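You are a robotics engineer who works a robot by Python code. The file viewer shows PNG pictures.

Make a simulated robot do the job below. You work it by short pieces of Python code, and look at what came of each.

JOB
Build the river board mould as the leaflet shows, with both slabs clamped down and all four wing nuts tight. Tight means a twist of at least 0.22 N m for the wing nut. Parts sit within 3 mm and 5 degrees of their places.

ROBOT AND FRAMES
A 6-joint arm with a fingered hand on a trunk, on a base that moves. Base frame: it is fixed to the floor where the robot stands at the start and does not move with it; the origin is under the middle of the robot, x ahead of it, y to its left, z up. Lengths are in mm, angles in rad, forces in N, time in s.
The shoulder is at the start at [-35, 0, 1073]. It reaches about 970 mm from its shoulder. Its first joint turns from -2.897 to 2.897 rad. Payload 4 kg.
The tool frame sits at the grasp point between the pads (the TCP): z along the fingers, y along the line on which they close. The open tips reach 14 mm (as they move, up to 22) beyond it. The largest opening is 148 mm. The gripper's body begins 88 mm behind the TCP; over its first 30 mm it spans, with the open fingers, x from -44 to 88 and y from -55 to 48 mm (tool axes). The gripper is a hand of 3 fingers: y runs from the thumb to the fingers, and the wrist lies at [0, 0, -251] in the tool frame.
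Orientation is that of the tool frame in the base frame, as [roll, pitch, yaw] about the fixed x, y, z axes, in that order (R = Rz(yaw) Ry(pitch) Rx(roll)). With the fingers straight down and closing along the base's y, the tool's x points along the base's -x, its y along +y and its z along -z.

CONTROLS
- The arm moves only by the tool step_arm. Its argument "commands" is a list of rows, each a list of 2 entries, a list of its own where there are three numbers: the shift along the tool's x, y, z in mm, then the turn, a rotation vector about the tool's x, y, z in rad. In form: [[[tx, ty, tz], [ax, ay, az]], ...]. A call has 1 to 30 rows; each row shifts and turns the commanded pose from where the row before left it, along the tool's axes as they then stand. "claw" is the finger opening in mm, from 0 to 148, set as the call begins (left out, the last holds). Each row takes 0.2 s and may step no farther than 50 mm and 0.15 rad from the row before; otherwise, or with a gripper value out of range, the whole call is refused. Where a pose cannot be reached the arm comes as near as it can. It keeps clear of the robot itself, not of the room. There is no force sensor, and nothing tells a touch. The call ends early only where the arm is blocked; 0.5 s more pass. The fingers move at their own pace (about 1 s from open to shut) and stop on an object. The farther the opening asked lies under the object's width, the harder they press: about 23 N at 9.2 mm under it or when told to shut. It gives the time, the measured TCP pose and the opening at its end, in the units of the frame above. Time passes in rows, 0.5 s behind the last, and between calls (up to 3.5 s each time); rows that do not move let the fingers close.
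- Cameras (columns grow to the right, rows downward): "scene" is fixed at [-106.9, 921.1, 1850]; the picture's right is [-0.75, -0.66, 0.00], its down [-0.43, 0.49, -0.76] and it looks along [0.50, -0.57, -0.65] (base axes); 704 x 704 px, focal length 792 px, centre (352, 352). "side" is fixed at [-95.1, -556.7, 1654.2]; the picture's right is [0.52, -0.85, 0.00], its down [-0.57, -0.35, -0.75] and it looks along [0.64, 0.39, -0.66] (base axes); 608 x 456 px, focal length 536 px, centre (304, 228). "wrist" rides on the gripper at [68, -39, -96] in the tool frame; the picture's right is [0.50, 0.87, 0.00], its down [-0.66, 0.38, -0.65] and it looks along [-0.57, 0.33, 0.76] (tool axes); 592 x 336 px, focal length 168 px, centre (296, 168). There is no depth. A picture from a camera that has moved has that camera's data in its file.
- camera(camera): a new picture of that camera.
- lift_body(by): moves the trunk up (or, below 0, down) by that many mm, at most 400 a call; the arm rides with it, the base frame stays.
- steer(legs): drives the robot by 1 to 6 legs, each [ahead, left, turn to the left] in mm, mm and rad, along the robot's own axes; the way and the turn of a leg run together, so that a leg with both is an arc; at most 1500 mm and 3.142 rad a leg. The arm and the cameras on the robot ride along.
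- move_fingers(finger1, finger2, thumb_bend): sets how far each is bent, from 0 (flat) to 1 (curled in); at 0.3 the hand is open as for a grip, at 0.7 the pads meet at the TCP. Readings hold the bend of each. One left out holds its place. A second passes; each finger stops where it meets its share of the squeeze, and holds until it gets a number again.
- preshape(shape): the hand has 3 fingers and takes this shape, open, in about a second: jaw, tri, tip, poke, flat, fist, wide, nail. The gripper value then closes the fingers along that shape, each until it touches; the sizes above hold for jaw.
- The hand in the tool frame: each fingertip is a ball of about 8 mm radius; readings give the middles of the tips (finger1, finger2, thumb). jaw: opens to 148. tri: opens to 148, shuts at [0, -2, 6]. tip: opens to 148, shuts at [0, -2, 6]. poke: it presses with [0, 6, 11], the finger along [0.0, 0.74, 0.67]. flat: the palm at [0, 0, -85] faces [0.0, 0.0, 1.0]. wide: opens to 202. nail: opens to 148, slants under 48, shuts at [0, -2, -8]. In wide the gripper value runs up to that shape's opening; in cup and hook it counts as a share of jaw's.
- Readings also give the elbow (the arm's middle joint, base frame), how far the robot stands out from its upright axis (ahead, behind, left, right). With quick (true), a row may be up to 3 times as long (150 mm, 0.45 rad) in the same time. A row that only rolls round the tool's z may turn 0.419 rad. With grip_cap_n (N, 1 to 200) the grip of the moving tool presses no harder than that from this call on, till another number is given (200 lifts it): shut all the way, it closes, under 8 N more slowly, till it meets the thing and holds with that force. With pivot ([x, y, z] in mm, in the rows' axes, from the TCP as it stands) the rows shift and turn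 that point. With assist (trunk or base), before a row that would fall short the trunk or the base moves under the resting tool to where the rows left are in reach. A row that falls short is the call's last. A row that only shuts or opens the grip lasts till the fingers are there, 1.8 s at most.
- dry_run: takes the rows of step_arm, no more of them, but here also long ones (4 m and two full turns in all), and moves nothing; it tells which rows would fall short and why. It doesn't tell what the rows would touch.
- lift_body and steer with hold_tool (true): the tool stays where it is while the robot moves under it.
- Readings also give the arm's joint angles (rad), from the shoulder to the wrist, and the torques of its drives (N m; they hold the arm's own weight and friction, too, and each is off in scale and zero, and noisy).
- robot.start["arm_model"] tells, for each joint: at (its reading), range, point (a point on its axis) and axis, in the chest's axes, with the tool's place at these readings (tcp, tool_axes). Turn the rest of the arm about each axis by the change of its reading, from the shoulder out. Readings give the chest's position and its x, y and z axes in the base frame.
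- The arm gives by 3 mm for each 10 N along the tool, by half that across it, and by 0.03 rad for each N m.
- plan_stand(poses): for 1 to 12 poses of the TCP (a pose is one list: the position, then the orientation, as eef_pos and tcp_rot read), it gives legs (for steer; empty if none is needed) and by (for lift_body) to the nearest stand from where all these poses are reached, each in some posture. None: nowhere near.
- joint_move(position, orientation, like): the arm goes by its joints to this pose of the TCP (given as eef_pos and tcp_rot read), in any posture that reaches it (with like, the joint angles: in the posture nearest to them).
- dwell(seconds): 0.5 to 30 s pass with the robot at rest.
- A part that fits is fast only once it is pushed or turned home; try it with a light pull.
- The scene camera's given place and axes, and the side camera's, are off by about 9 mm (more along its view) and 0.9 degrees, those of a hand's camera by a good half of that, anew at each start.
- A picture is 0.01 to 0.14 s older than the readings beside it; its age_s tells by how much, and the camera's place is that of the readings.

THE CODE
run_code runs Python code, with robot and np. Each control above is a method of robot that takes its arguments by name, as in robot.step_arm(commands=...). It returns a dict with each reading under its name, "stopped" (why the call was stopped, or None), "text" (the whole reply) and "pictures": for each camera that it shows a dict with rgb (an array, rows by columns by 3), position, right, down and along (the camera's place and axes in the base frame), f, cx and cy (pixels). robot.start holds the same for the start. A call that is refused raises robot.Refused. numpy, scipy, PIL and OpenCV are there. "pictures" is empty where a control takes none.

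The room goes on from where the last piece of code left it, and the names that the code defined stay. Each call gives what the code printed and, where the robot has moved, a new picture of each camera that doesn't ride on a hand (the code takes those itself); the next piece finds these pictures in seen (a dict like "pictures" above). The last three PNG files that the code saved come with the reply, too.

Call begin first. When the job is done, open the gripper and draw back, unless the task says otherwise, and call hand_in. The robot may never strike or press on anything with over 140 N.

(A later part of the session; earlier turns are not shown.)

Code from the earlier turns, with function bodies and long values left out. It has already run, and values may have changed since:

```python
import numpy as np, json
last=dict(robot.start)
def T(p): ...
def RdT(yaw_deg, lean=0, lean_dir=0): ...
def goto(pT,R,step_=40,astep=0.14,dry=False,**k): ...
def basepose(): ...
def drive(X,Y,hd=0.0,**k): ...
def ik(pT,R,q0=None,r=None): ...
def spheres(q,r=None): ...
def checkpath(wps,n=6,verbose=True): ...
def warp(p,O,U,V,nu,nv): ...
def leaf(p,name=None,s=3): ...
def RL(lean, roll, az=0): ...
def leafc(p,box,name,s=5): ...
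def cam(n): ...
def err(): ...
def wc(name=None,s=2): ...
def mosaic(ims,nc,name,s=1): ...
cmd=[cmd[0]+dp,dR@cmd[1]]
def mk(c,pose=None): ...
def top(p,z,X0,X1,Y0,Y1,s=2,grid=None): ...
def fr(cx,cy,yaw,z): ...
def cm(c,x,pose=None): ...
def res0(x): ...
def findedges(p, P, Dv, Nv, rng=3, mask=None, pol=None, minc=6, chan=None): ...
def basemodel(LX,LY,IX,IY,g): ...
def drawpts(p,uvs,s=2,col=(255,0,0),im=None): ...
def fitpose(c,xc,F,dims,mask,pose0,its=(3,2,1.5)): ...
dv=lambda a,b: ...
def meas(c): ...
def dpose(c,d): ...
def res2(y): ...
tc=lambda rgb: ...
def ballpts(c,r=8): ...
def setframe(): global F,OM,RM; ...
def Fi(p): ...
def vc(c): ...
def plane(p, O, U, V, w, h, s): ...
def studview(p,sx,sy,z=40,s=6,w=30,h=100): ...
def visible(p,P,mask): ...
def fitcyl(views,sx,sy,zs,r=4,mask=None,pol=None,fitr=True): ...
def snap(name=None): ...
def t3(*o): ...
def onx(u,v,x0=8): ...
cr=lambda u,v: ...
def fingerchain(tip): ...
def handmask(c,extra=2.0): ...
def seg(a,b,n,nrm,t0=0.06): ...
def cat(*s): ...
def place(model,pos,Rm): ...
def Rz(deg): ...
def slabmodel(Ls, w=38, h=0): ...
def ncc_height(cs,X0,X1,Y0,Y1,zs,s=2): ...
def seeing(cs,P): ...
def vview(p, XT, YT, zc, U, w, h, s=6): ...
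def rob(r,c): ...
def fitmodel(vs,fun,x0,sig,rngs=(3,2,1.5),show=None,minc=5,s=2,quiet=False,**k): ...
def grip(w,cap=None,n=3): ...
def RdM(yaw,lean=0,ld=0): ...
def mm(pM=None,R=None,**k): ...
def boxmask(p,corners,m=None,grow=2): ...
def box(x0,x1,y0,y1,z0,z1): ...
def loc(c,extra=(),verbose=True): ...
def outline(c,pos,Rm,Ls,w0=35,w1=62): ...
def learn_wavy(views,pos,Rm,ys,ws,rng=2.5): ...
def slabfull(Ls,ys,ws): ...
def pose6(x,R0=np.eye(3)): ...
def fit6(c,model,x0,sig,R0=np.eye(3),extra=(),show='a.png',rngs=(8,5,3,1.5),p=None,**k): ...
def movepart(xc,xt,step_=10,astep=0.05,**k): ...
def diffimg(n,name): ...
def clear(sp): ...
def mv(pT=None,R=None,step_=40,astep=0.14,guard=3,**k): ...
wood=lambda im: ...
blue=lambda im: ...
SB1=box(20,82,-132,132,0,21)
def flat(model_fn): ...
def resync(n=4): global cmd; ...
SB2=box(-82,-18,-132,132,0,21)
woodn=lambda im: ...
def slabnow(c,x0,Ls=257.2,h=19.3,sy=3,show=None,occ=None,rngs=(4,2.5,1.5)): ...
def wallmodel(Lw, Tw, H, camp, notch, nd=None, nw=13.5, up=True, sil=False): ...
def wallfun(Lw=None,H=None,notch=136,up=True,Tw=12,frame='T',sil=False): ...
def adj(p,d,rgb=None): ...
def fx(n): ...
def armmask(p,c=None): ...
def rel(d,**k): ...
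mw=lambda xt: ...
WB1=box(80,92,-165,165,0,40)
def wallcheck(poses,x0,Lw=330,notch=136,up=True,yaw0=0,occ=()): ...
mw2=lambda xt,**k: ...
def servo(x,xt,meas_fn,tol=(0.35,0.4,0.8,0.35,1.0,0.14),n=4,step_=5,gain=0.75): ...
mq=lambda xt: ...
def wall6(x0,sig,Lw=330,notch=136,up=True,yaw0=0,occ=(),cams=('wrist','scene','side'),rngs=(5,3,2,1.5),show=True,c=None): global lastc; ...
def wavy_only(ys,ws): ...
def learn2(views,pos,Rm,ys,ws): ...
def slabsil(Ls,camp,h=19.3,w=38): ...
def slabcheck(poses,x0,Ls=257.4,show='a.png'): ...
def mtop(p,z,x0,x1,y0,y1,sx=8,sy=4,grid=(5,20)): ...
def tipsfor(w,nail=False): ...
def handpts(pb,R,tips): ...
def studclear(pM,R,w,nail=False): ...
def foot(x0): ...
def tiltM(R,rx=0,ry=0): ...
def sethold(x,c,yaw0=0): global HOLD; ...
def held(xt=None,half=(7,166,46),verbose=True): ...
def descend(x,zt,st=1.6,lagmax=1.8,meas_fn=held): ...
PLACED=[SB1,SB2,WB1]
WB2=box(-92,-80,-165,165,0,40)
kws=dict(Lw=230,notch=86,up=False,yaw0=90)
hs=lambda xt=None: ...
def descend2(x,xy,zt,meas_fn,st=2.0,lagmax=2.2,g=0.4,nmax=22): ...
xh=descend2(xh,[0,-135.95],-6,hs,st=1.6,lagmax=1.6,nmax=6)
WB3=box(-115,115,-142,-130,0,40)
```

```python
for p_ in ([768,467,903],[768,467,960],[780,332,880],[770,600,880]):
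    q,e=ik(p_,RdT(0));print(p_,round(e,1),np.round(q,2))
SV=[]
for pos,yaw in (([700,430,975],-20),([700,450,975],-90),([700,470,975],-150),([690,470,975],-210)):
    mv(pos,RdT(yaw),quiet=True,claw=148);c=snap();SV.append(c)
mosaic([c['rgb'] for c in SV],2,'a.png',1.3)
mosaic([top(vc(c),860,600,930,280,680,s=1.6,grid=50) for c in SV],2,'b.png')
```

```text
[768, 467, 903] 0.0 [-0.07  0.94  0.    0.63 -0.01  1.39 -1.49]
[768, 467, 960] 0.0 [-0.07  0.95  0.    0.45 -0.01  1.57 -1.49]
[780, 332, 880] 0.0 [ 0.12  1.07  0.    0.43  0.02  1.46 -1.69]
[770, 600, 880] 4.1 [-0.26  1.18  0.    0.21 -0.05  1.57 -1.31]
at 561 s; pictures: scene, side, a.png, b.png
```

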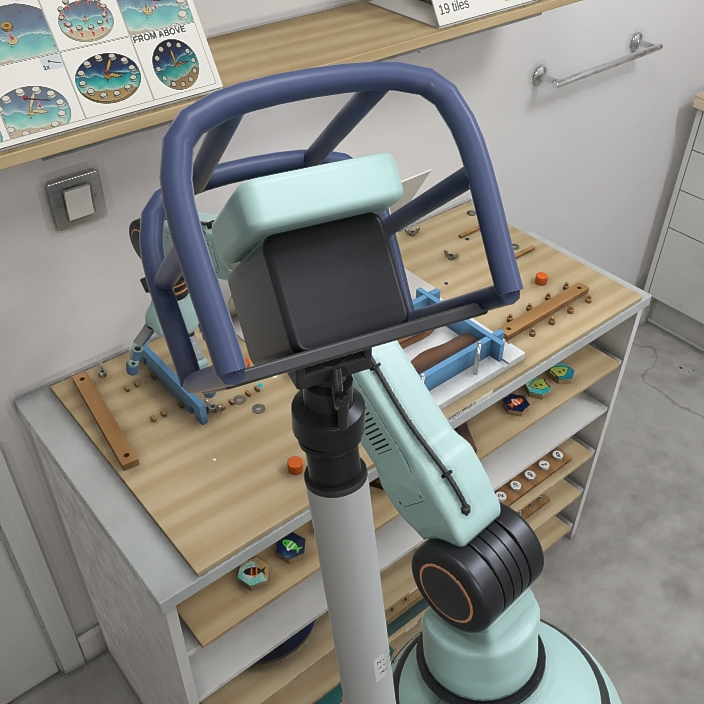

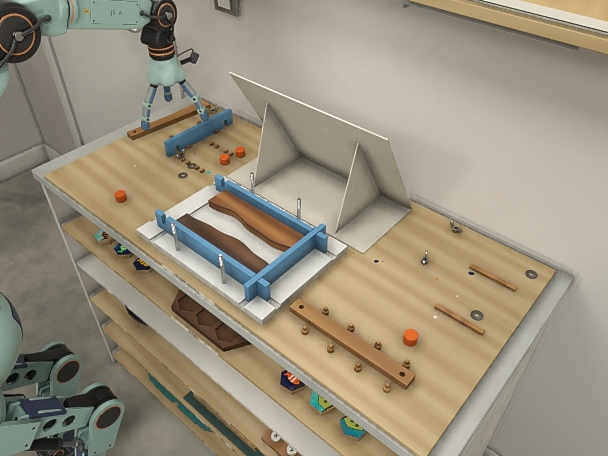

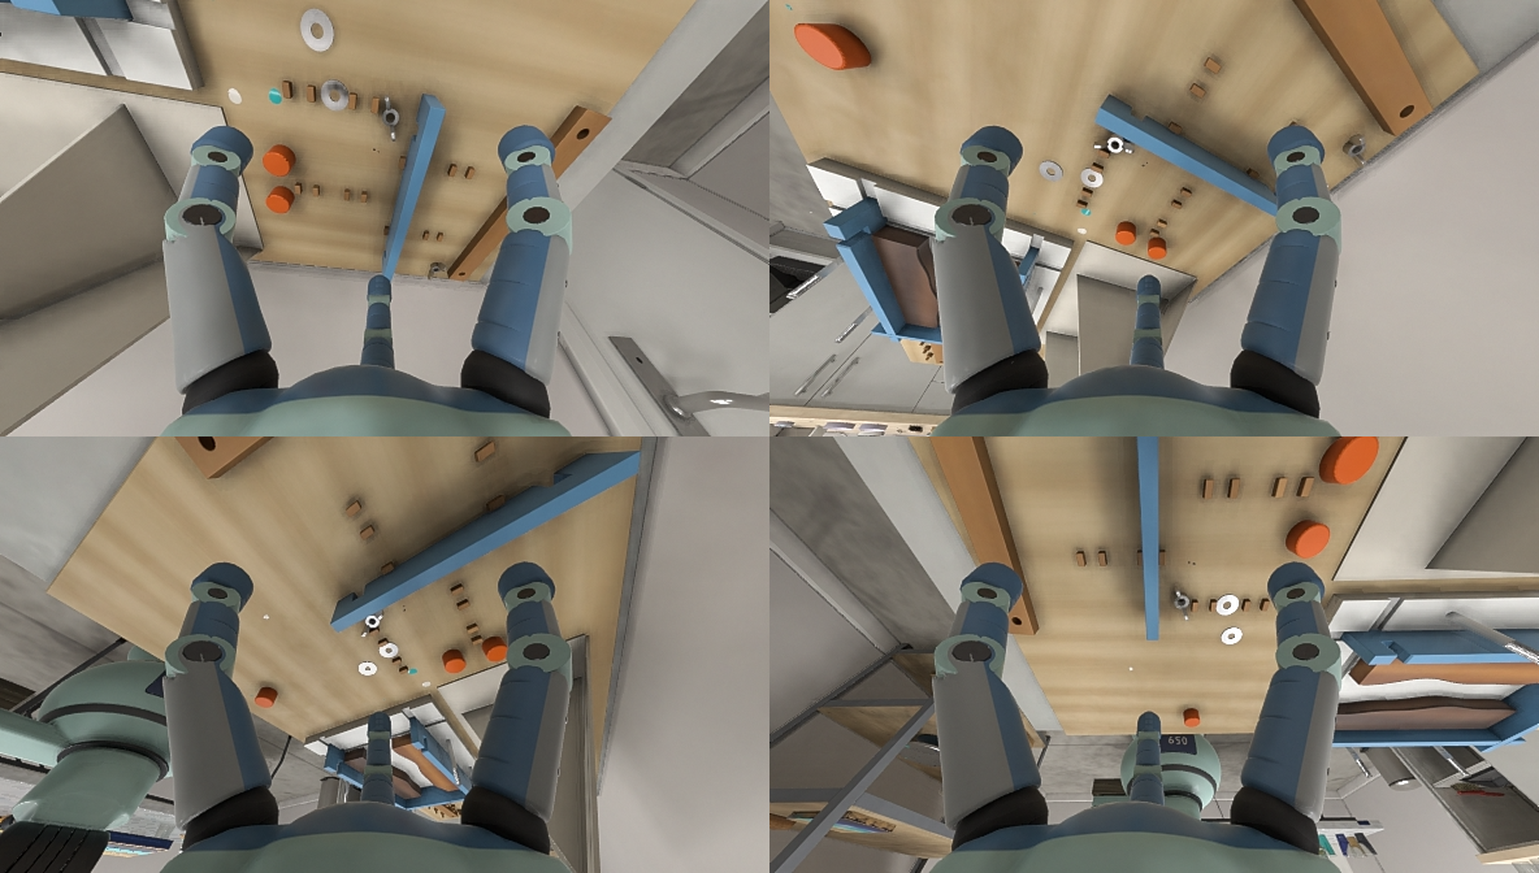

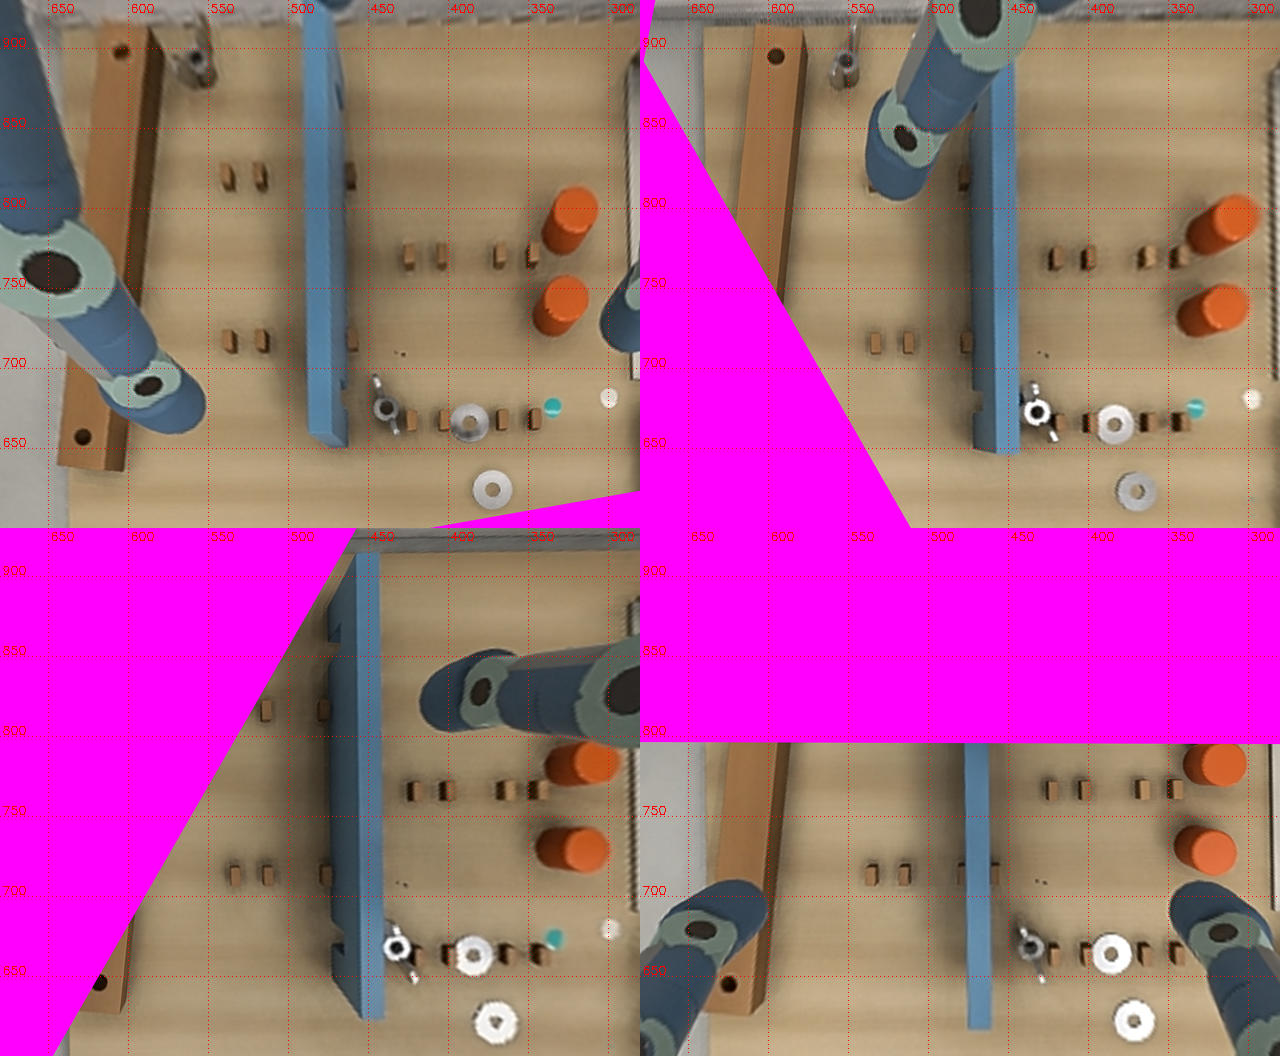

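```python
vs=[(vc(c),handmask(c)) for c in SV]
x=fitmodel(vs,wallfun(230,45,86,up=False,Tw=11.7),[766,468,860,-90],[8,8,2,3],(6,4,3,1.5),show='a.png',chan=blue,minc=4,s=1)
for v in vs: fitmodel([v],wallfun(230,45,86,up=False,Tw=11.7),x,[8,8,.5,3],(3,1.5),chan=blue,minc=4)
xs2=x
```

```text
fit [764.5  468.79 861.95 -89.15] sd [0.05 0.02 0.06 0.02] n [147, 120, 160, 57] med 0.246
fit [764.83 468.97 861.75 -89.22] sd [0.11 0.09 0.34 0.03] n [149] med 0.091
fit [764.51 467.91 861.03 -89.24] sd [0.06 0.11 0.32 0.03] n [121] med 0.082
fit [764.42 468.61 860.48 -89.33] sd [0.08 0.04 0.1  0.02] n [160] med 0.11
fit [766.8  468.66 862.84 -89.23] sd [0.37 0.04 0.43 0.04] n [55] med 0.088
at 561 s; pictures: a.png
```

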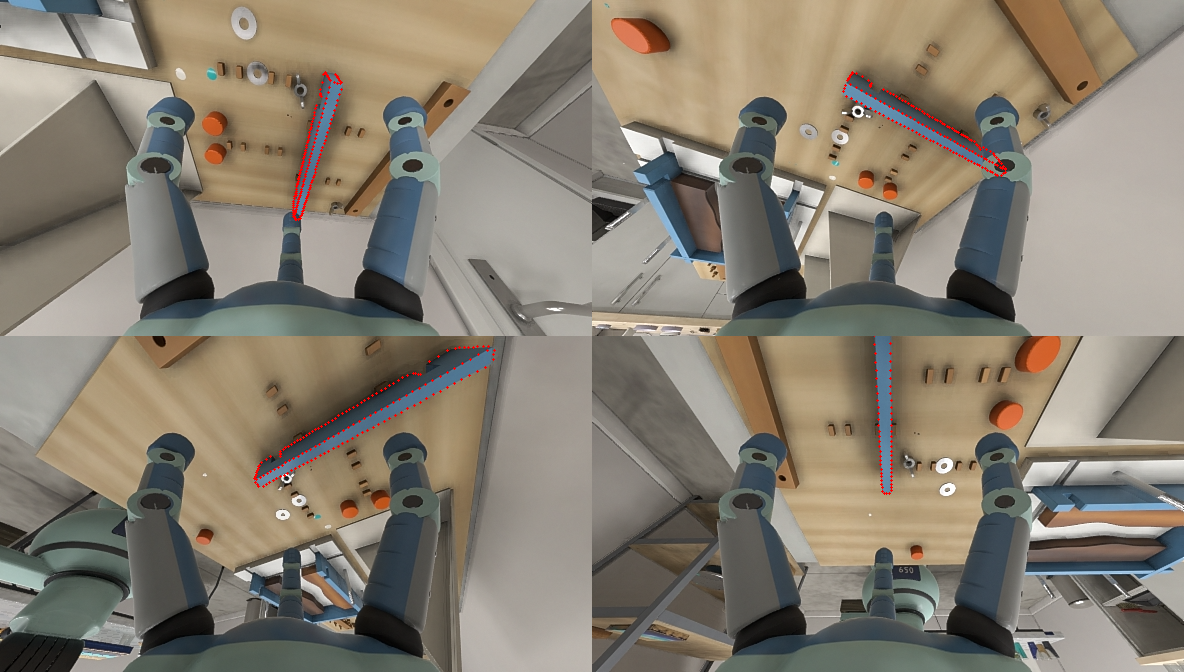

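```python
mv([700,470,975],RdT(-100),quiet=True,claw=46);mv([720,473,960],RdT(0.75),quiet=True)
mv([763,472,930]);c=snap()
x=fitmodel([(vc(c),handmask(c))],wallfun(230,45,86,up=False,Tw=11.7),xs2,[2,2,.7,1],(3,1.5),chan=blue,minc=4,show='a.png')
e=T(c['m'][0])-T(cmd[0]);print(e)
```

```text
mv [763. 472. 930.] err [ 1.44  2.29 -2.2 ] [-0.61  0.99  1.1 ] w 46.5 q [-0.08, 0.91, 0.0, 0.61, -0.02, 1.44, -1.49] 
fit [764.02 468.92 859.77 -89.22] sd [0.06 0.04 0.14 0.02] n [137] med 0.089
[ 0.73  1.05 -1.92]
at 567 s; pictures: scene, side, a.png
```

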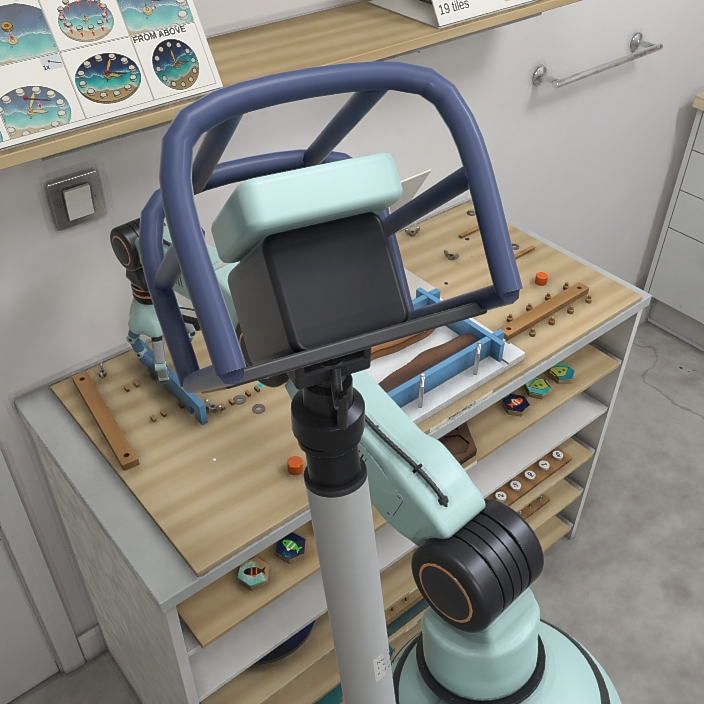

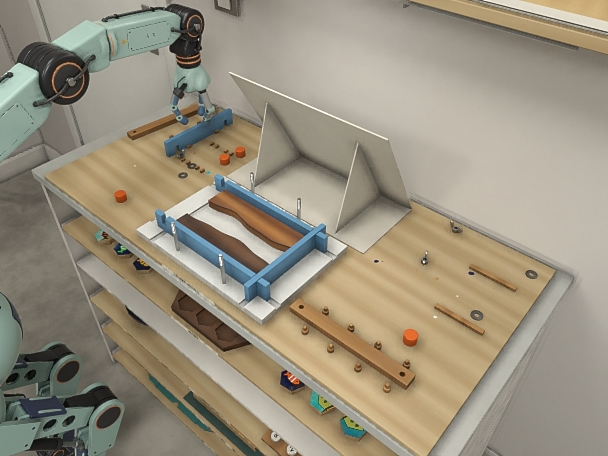

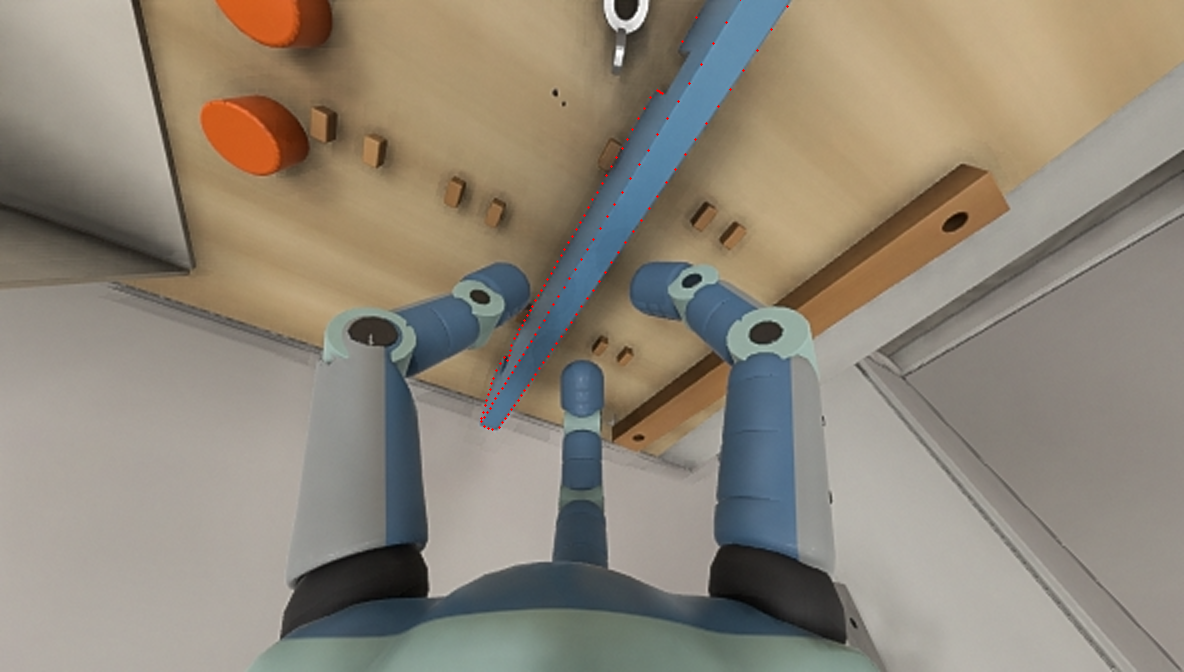

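```python
mv([763.5,472.6,905.5],step_=10)
c=snap();print(T(c['m'][0]))
grip(26,cap=20);grip(11,n=5)
mv([763.5,472.6,925],step_=5);c=snap('a.png');print(last['fingertips'])
```

```text
mv [763.5 472.6 905.5] err [0.35 1.58 0.4 ] [-0.58 -1.01  1.1 ] w 46.5 q [-0.08, 0.92, 0.0, 0.66, -0.02, 1.38, -1.49] 
[764.46 473.45 905.49]
grip 24.5 [[18.5, 10.9, 6.1], [-17.0, 10.0, 5.3], [0.1, -20.2, 6.3]] 
grip 15.7 [[6.7, 7.1, 3.6], [-6.7, 7.1, 2.3], [0.0, -15.5, 5.1]] 
mv [763.5 472.6 925. ] err [1.35 1.66 0.4 ] [-0.61  0.99  1.1 ] w 15.2 q [-0.09, 0.92, 0.0, 0.61, -0.02, 1.43, -1.49] 
[[6.7, 7.1, 3.6], [-6.1, 6.9, 3.4], [0.0, -15.5, 5.1]]
at 573 s; pictures: scene, side, a.png
```

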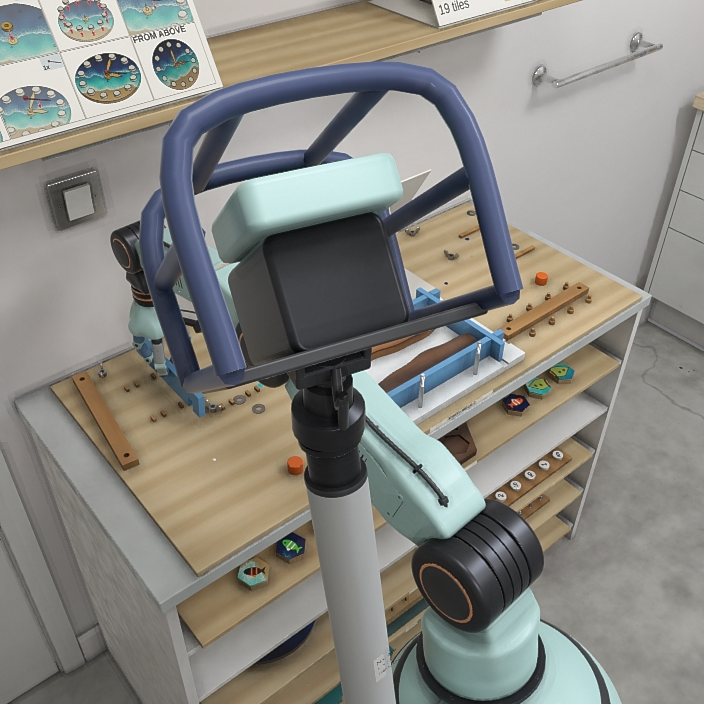

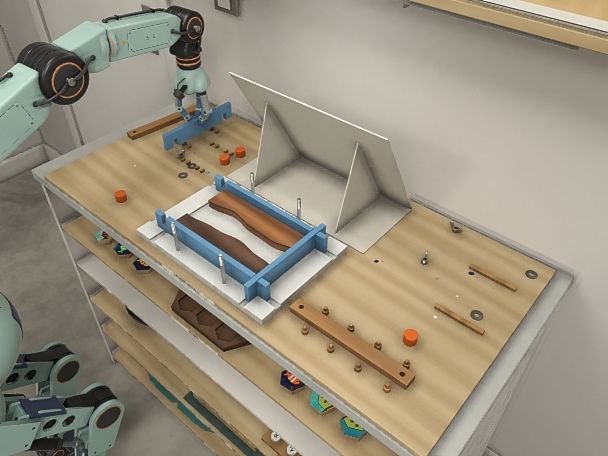

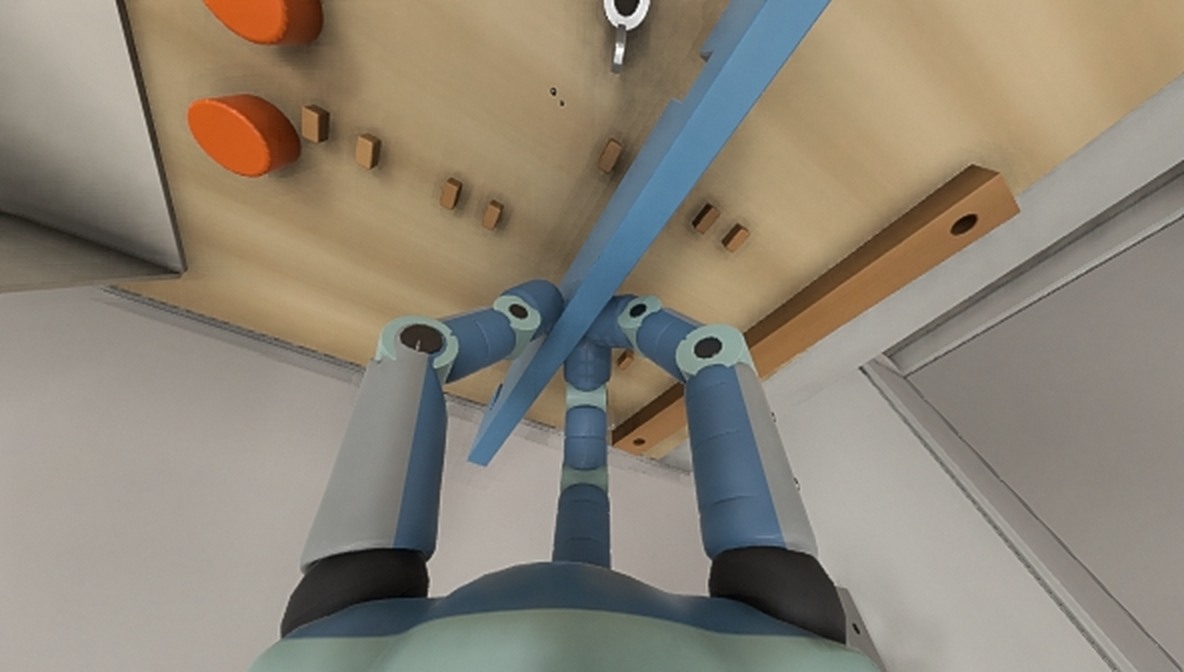

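```python
mv([755,473,960],step_=15,quiet=True);mv([520,480,1040],RdT(0),step_=25,quiet=True)
drive(106,110); resync()
mm([0,139,125],tiltM(RdM(0),rx=-3),step_=30,quiet=True)
mm([0,139,102],step_=15)
x=wall6([0,136,57,0,0,0],[4,4,4,4,3,3],occ=[SB1,SB2],rngs=(8,5,3,1.5),**kws)
```

```text
base [101.601, 101.275, 0.007] None
t 579.7 T [ 519.8  169.4 1039. ] z-axis [-0.001, -0.003, -1.0] yaw 0.1 w 15.2 q [-0.161, 0.065, 0.0, 1.766, -0.033, 1.133, -1.396] stopped None
resync [ 0.25  0.02  0.05  0.92 -1.6  -0.36] [0.38 0.55 0.71 2.46 1.2  2.73]
mv [547.7 225.2 979.5] err [0.61 1.43 1.31] [-4.22 -1.05 -1.03] w 15.2 q [-0.3, 0.23, 0.0, 1.71, -0.12, 1.04, -1.23] 
fit [ -0.76 135.45  59.55   1.53  -0.3   -0.23] sd [0.05 0.04 0.06 0.05 0.04 0.02] n [103, 112, 100] med 0.17
  bottom ends [[-115.76, 135.91, 58.96], [114.24, 134.99, 60.13]] in hand [ 0.64 -1.98 42.72] [   0.64   -7.41 -179.52]
at 586 s; pictures: scene, side, a.png
```

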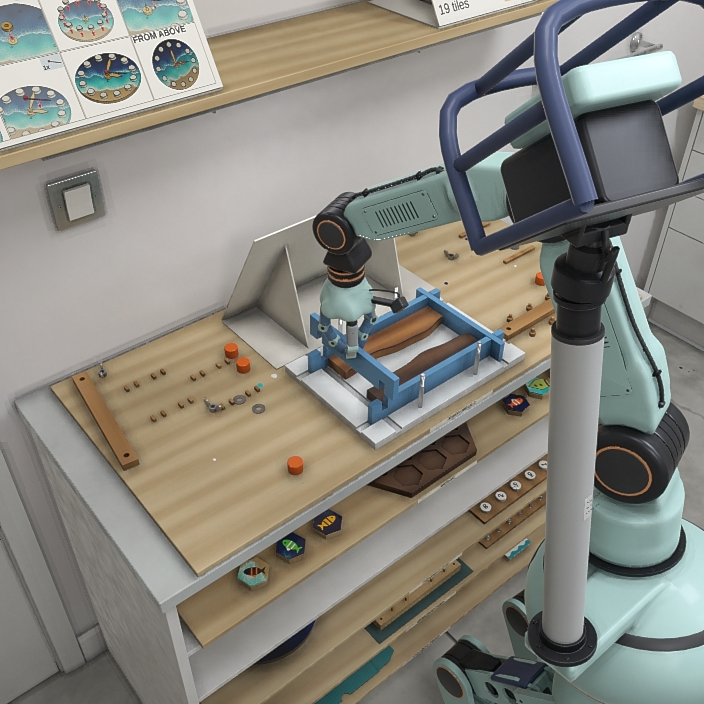

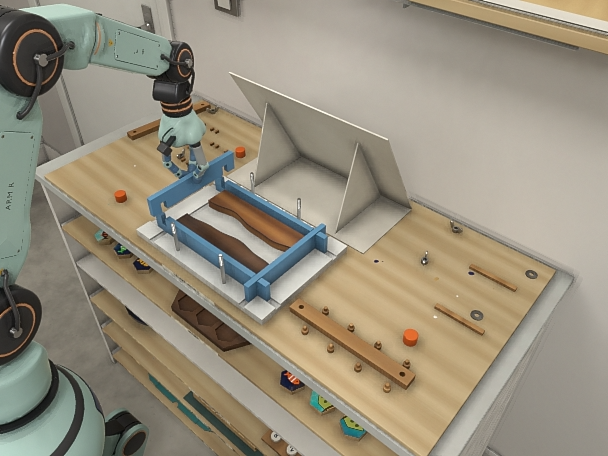

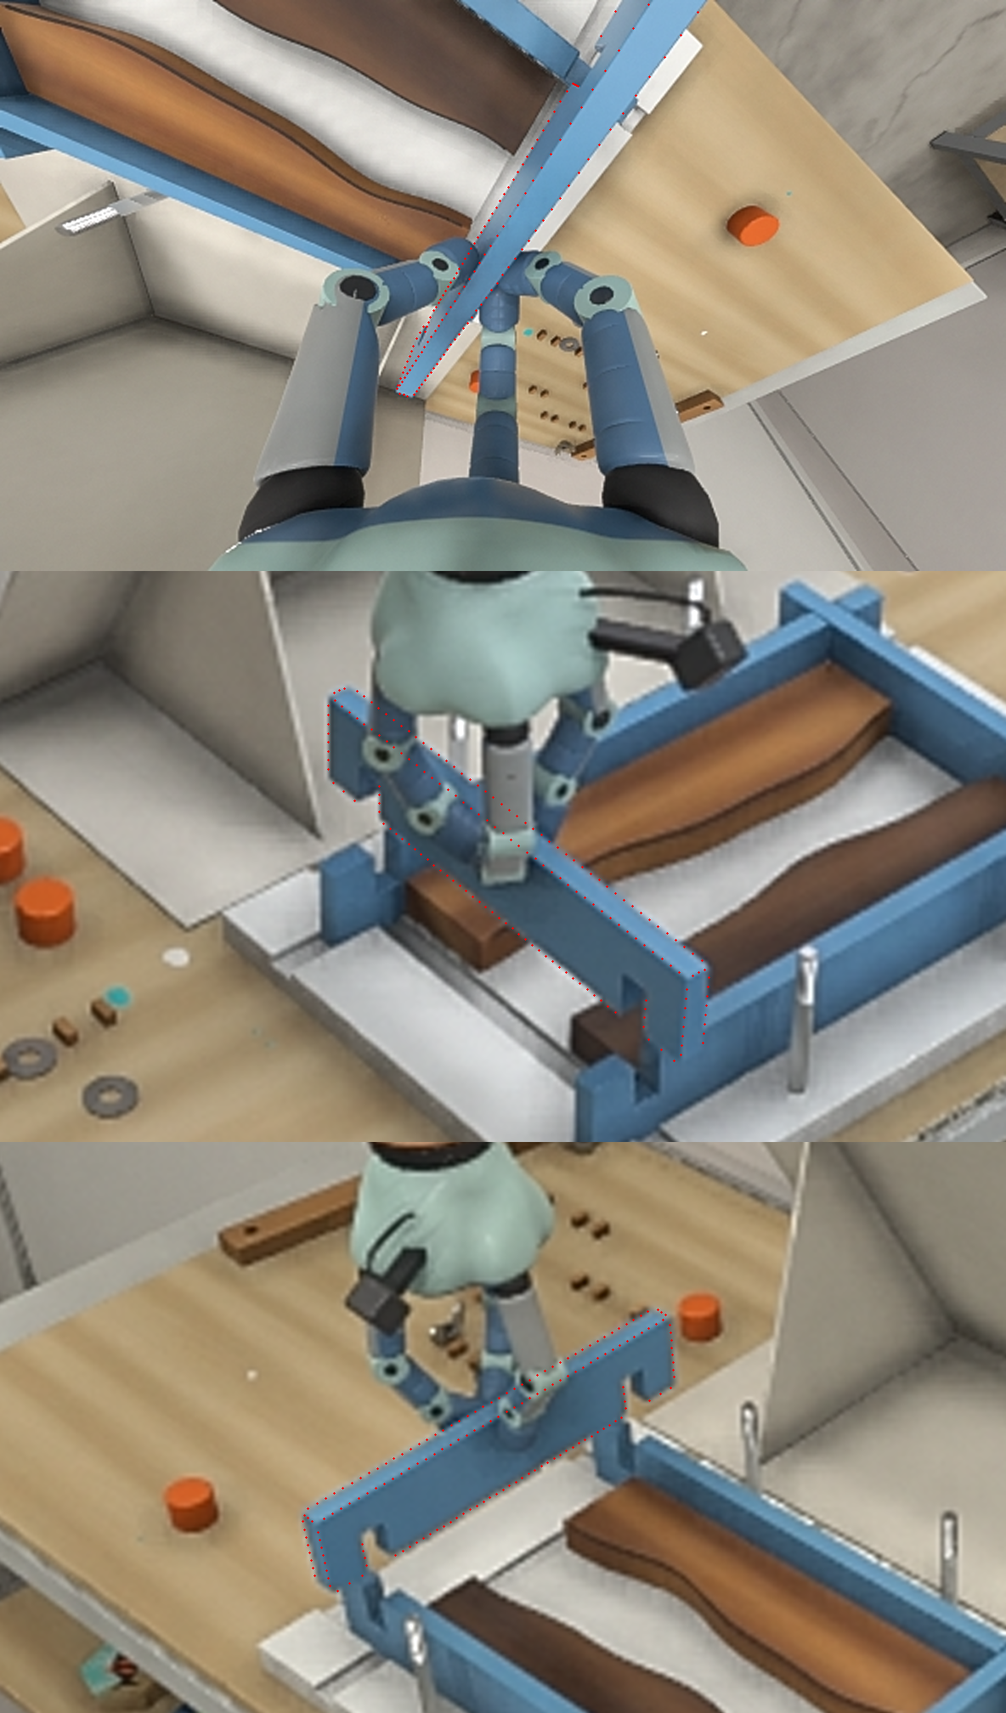

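```python
sethold(x,lastc,90)
xh=servo(x,[0,136.1,50,0,0,0],hs,tol=(0.4,0.4,0.9,0.5,0.5,0.3),n=3)
x=wall6(xh,[1.5,1.5,1.5,1,1,1],occ=[SB1,SB2],rngs=(3,2,1.5),show=False,**kws)
sethold((x+xh)/2,lastc,90)
xh=servo(hs(),[0,136.1,44,0,0,0],hs,tol=(0.4,0.4,0.9,0.5,0.5,0.3),n=3)
x=wall6(xh,[1.5,1.5,1.5,1,1,1],occ=[SB1,SB2],rngs=(3,2,1.5),show=False,**kws)
if np.all(np.abs(x-[0,136.1,44,0,0,0])<[1,1,2,1,1,.5]):
    rel([0,0,-10],step_=4);xh=hs()
    movepart(xh,[0,136.1,24,xh[3],xh[4],xh[5]],step_=4,quiet=True);xh=hs()
    x=wall6(xh,[1,1,1,.5,.5,.5],occ=[SB1,SB2,WB1,WB2],rngs=(3,2,1.5),**kws)
```

```text
held [ -0.63 135.5   50.08   0.22  -0.52  -0.26] lag z 0.17 vis-read [-0.1, 0.5, 0.7] tq -19.26 -10.56
held [ -0.25 136.31  51.25   0.06   0.26  -0.25] lag z 1.32 vis-read [0.6, 0.0, 0.5] tq -20.19 -10.36
held [  0.93 135.58  50.52   0.1    0.24  -0.16] lag z 1.54 vis-read [0.9, 0.6, 0.4] tq -18.9 -10.48
fit [  0.81 135.62  50.08   0.23   0.04  -0.23] sd [0.06 0.04 0.05 0.05 0.04 0.02] n [97, 110, 103] med 0.143
  bottom ends [[-114.19, 136.08, 50.16], [115.8, 135.17, 49.99]] in hand [ 0.41 -1.85 43.  ] [   0.69   -7.48 -179.5 ]
held [  1.23 135.66  50.45   0.08   0.29  -0.14] lag z 1.53 vis-read [0.9, 0.6, 0.4] tq -18.9 -10.48
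held [ -0.46 135.19  43.4    0.14   0.05  -0.25] lag z 0.94 vis-read [0.7, -0.1, -0.3] tq -19.98 -10.05
held [  0.34 136.32  43.12   0.04   0.18  -0.19] lag z 0.2 vis-read [-0.2, 0.0, 0.7] tq -19.63 -10.22
fit [  0.25 136.25  43.27   0.14   0.08  -0.24] sd [0.06 0.05 0.06 0.07 0.05 0.02] n [86, 109, 99] med 0.193
  bottom ends [[-114.75, 136.74, 43.43], [115.25, 135.76, 43.1]] in hand [ 0.45 -1.97 42.68] [   0.71   -7.54 -179.48]
held [  0.24 136.19  34.2    0.14  -0.01  -0.24] lag z 1.29 vis-read [-0.0, -0.0, 0.1] tq -19.7 -9.51
held [ -0.24 136.69  22.92   0.13   0.05  -0.23] lag z 0.21 vis-read [0.6, -0.2, 0.4] tq -19.82 -9.8
fit [ -0.65 136.66  22.09  -0.1    0.02  -0.24] sd [0.13 0.05 0.07 0.08 0.06 0.02] n [63, 69, 52] med 0.127
  bottom ends [[-115.64, 137.14, 22.13], [114.35, 136.17, 22.04]] in hand [ 0.75 -1.88 43.6 ] [   0.58   -7.01 -179.54]
at 591 s; pictures: scene, side, a.png
```

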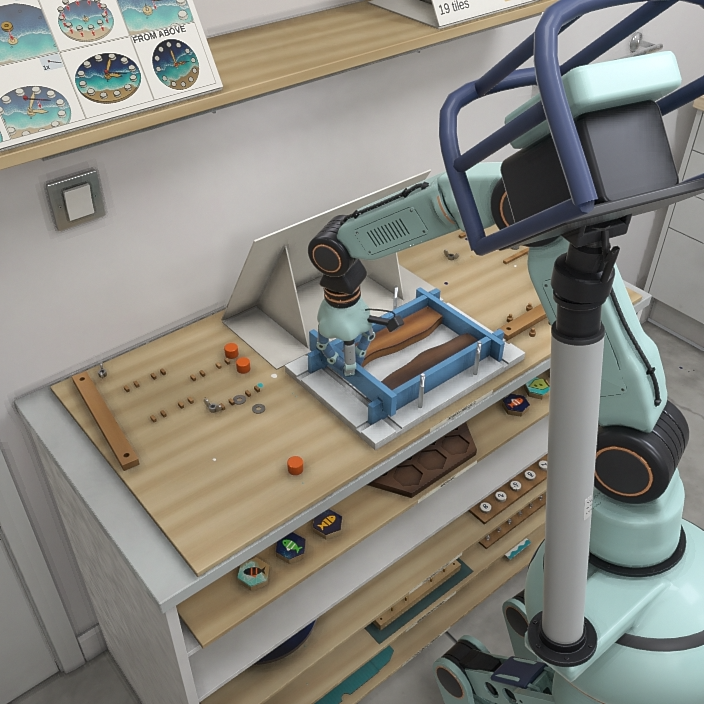

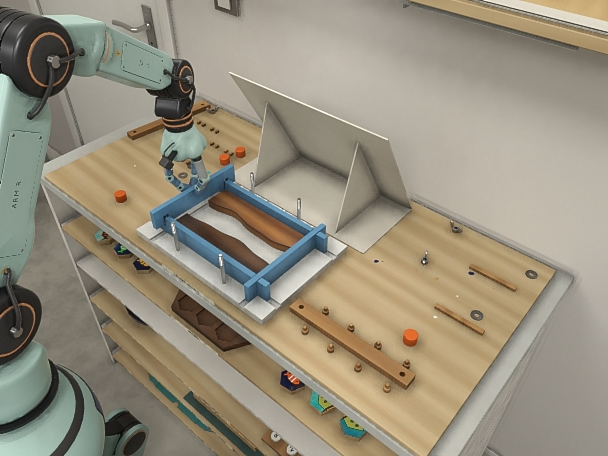

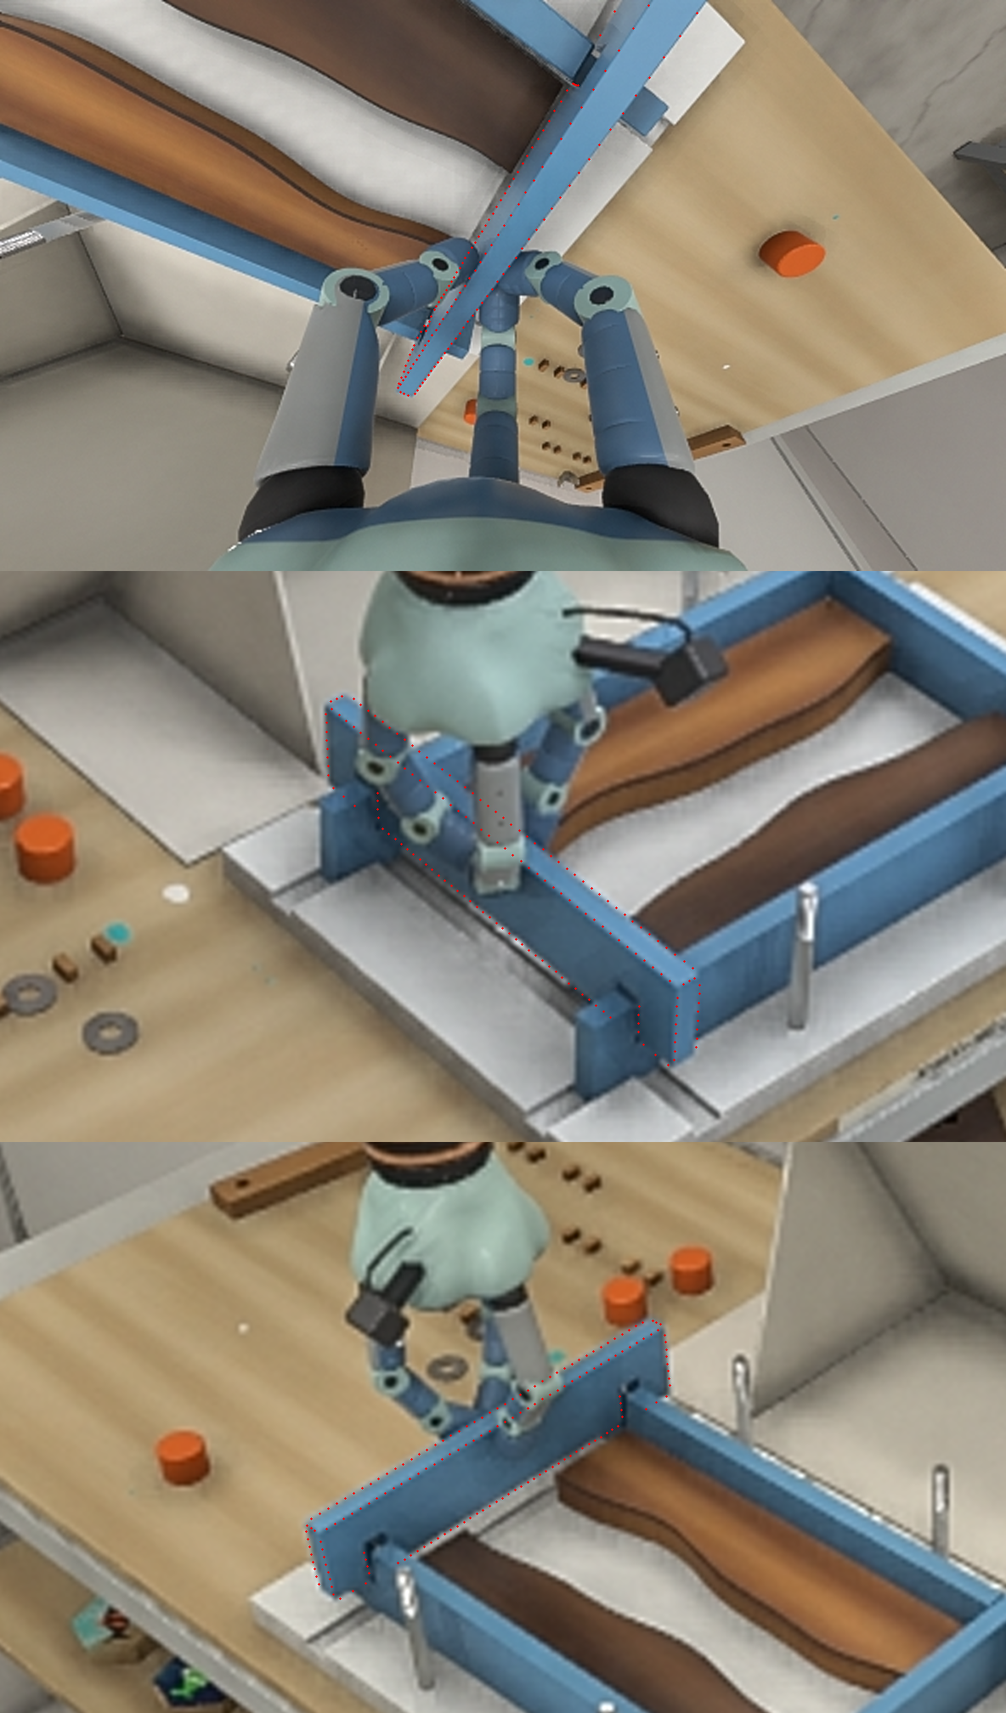

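```python
rel([0.2,-0.4,0])
xh=descend2(hs(),[0.1,136.0],2.5,hs)
x=wall6(xh,[1,1,1,.5,.5,.5],occ=[SB1,SB2,WB1,WB2],rngs=(3,2,1.5),show=False,**kws)
```

```text
held [ -0.49 136.69  22.93   0.12   0.04  -0.25] lag z 0.22 vis-read [0.5, -0.2, 0.3] tq -20.24 -9.93
held [ -0.45 136.79  21.22   0.24   0.02  -0.22] lag z 0.52 vis-read [-1.1, -0.9, 0.6] tq -19.25 -9.85
held [  0.65 136.08  19.8    0.11   0.09  -0.21] lag z 1.09 vis-read [-0.5, -0.2, 0.7] tq -19.5 -9.34
held [  0.06 135.29  17.35   0.1    0.07  -0.26] lag z 0.64 vis-read [-0.1, 0.6, 1.1] tq -19.72 -10.04
held [  0.1  135.49  14.63   0.12   0.03  -0.27] lag z -0.08 vis-read [0.1, 0.1, 0.0] tq -20.25 -9.59
held [  0.69 136.18  12.2    0.12   0.13  -0.2 ] lag z -0.51 vis-read [-0.5, 0.3, 0.4] tq -20.41 -10.1
held [  0.53 136.61   9.27   0.1    0.09  -0.22] lag z -1.45 vis-read [-0.3, 0.5, 0.3] tq -19.89 -9.28
held [  0.06 135.74   8.89   0.08   0.01  -0.25] lag z 0.18 vis-read [0.3, 0.2, -0.0] tq -19.87 -10.04
held [ -0.31 136.18   6.36   0.13   0.05  -0.23] lag z -0.35 vis-read [-0.3, 0.2, 0.2] tq -20.45 -9.81
held [ -0.08 136.14   4.98   0.1    0.06  -0.23] lag z 0.27 vis-read [-0.1, -0.1, -0.0] tq -20.37 -9.35
held [  0.07 135.85   3.01   0.11   0.1   -0.23] lag z 0.3 vis-read [-0.8, 0.4, 0.6] tq -20.03 -8.98
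held [ -0.84 135.94   0.04   0.13   0.    -0.27] lag z -0.67 vis-read [0.2, 0.4, 0.2] tq -20.63 -8.77
fit [  0.44 136.13  -0.19   0.43   0.57  -0.12] sd [0.12 0.2  0.08 0.25 0.07 0.03] n [38, 37, 35] med 0.074
  bottom ends [[-114.55, 136.37, 0.96], [115.44, 135.88, -1.34]] in hand [-0.94 -1.69 42.99] [  -0.34   -7.87 -179.69]
at 597 s; pictures: scene, side
```

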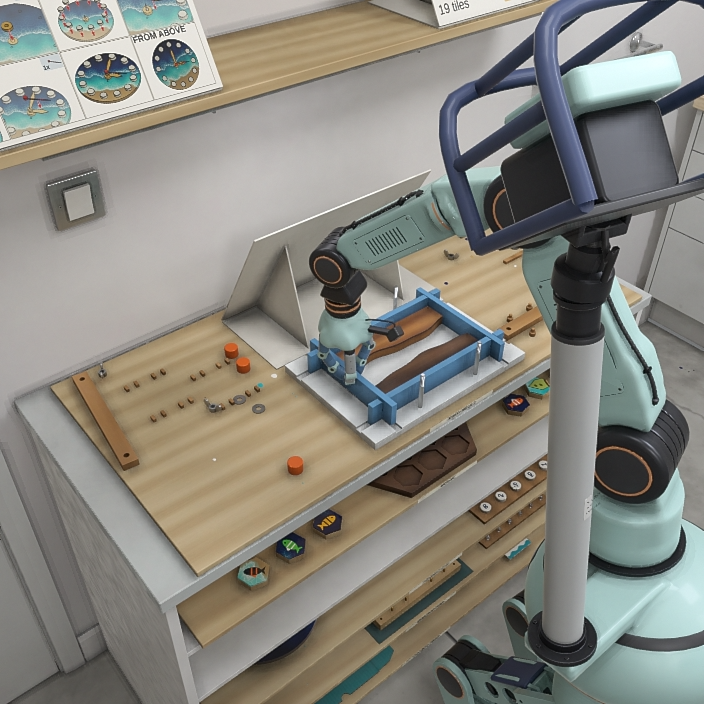

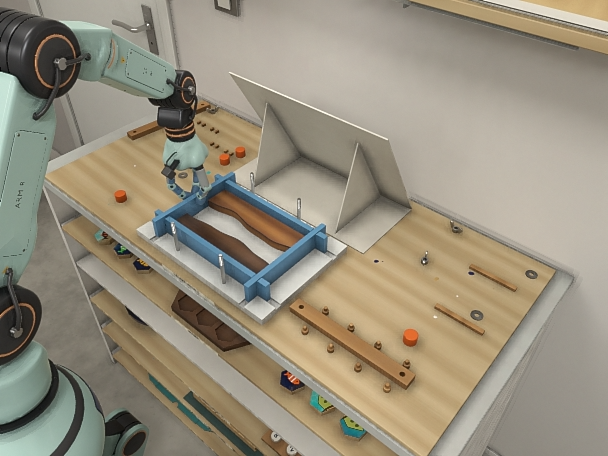

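```python
xh=descend2(xh,[0,136.0],-6,hs,st=1.6,lagmax=1.8,nmax=6)
x=wall6(xh,[1,1,1,.5,.5,.5],occ=[SB1,SB2,WB1,WB2],rngs=(3,2,1.5),**kws)
```

```text
held [ -0.61 135.47  -0.75   0.13   0.04  -0.26] lag z 0.14 vis-read [0.0, -0.0, -0.0] tq -20.55 -9.15
held [ -0.48 135.73  -3.05   0.13   0.03  -0.23] lag z -0.56 vis-read [-0.5, 0.3, 0.4] tq -20.2 -9.66
held [  0.08 135.91  -4.05   0.14   0.01  -0.27] lag z 0.05 vis-read [0.3, 0.1, -0.1] tq -20.6 -9.51
held [  0.45 135.68  -4.13   0.16   0.01  -0.26] lag z 1.56 vis-read [-0.2, 0.0, 0.6] tq -18.15 -8.8
fit [  1.18 136.34  -5.31   0.69   0.22   0.06] sd [0.12 0.21 0.1  0.26 0.09 0.04] n [31, 36, 31] med 0.133
  bottom ends [[-113.82, 136.22, -4.88], [116.18, 136.47, -5.74]] in hand [-0.39 -1.15 43.9 ] [ -0.25   8.23 179.79]
at 600 s; pictures: scene, side, a.png
```

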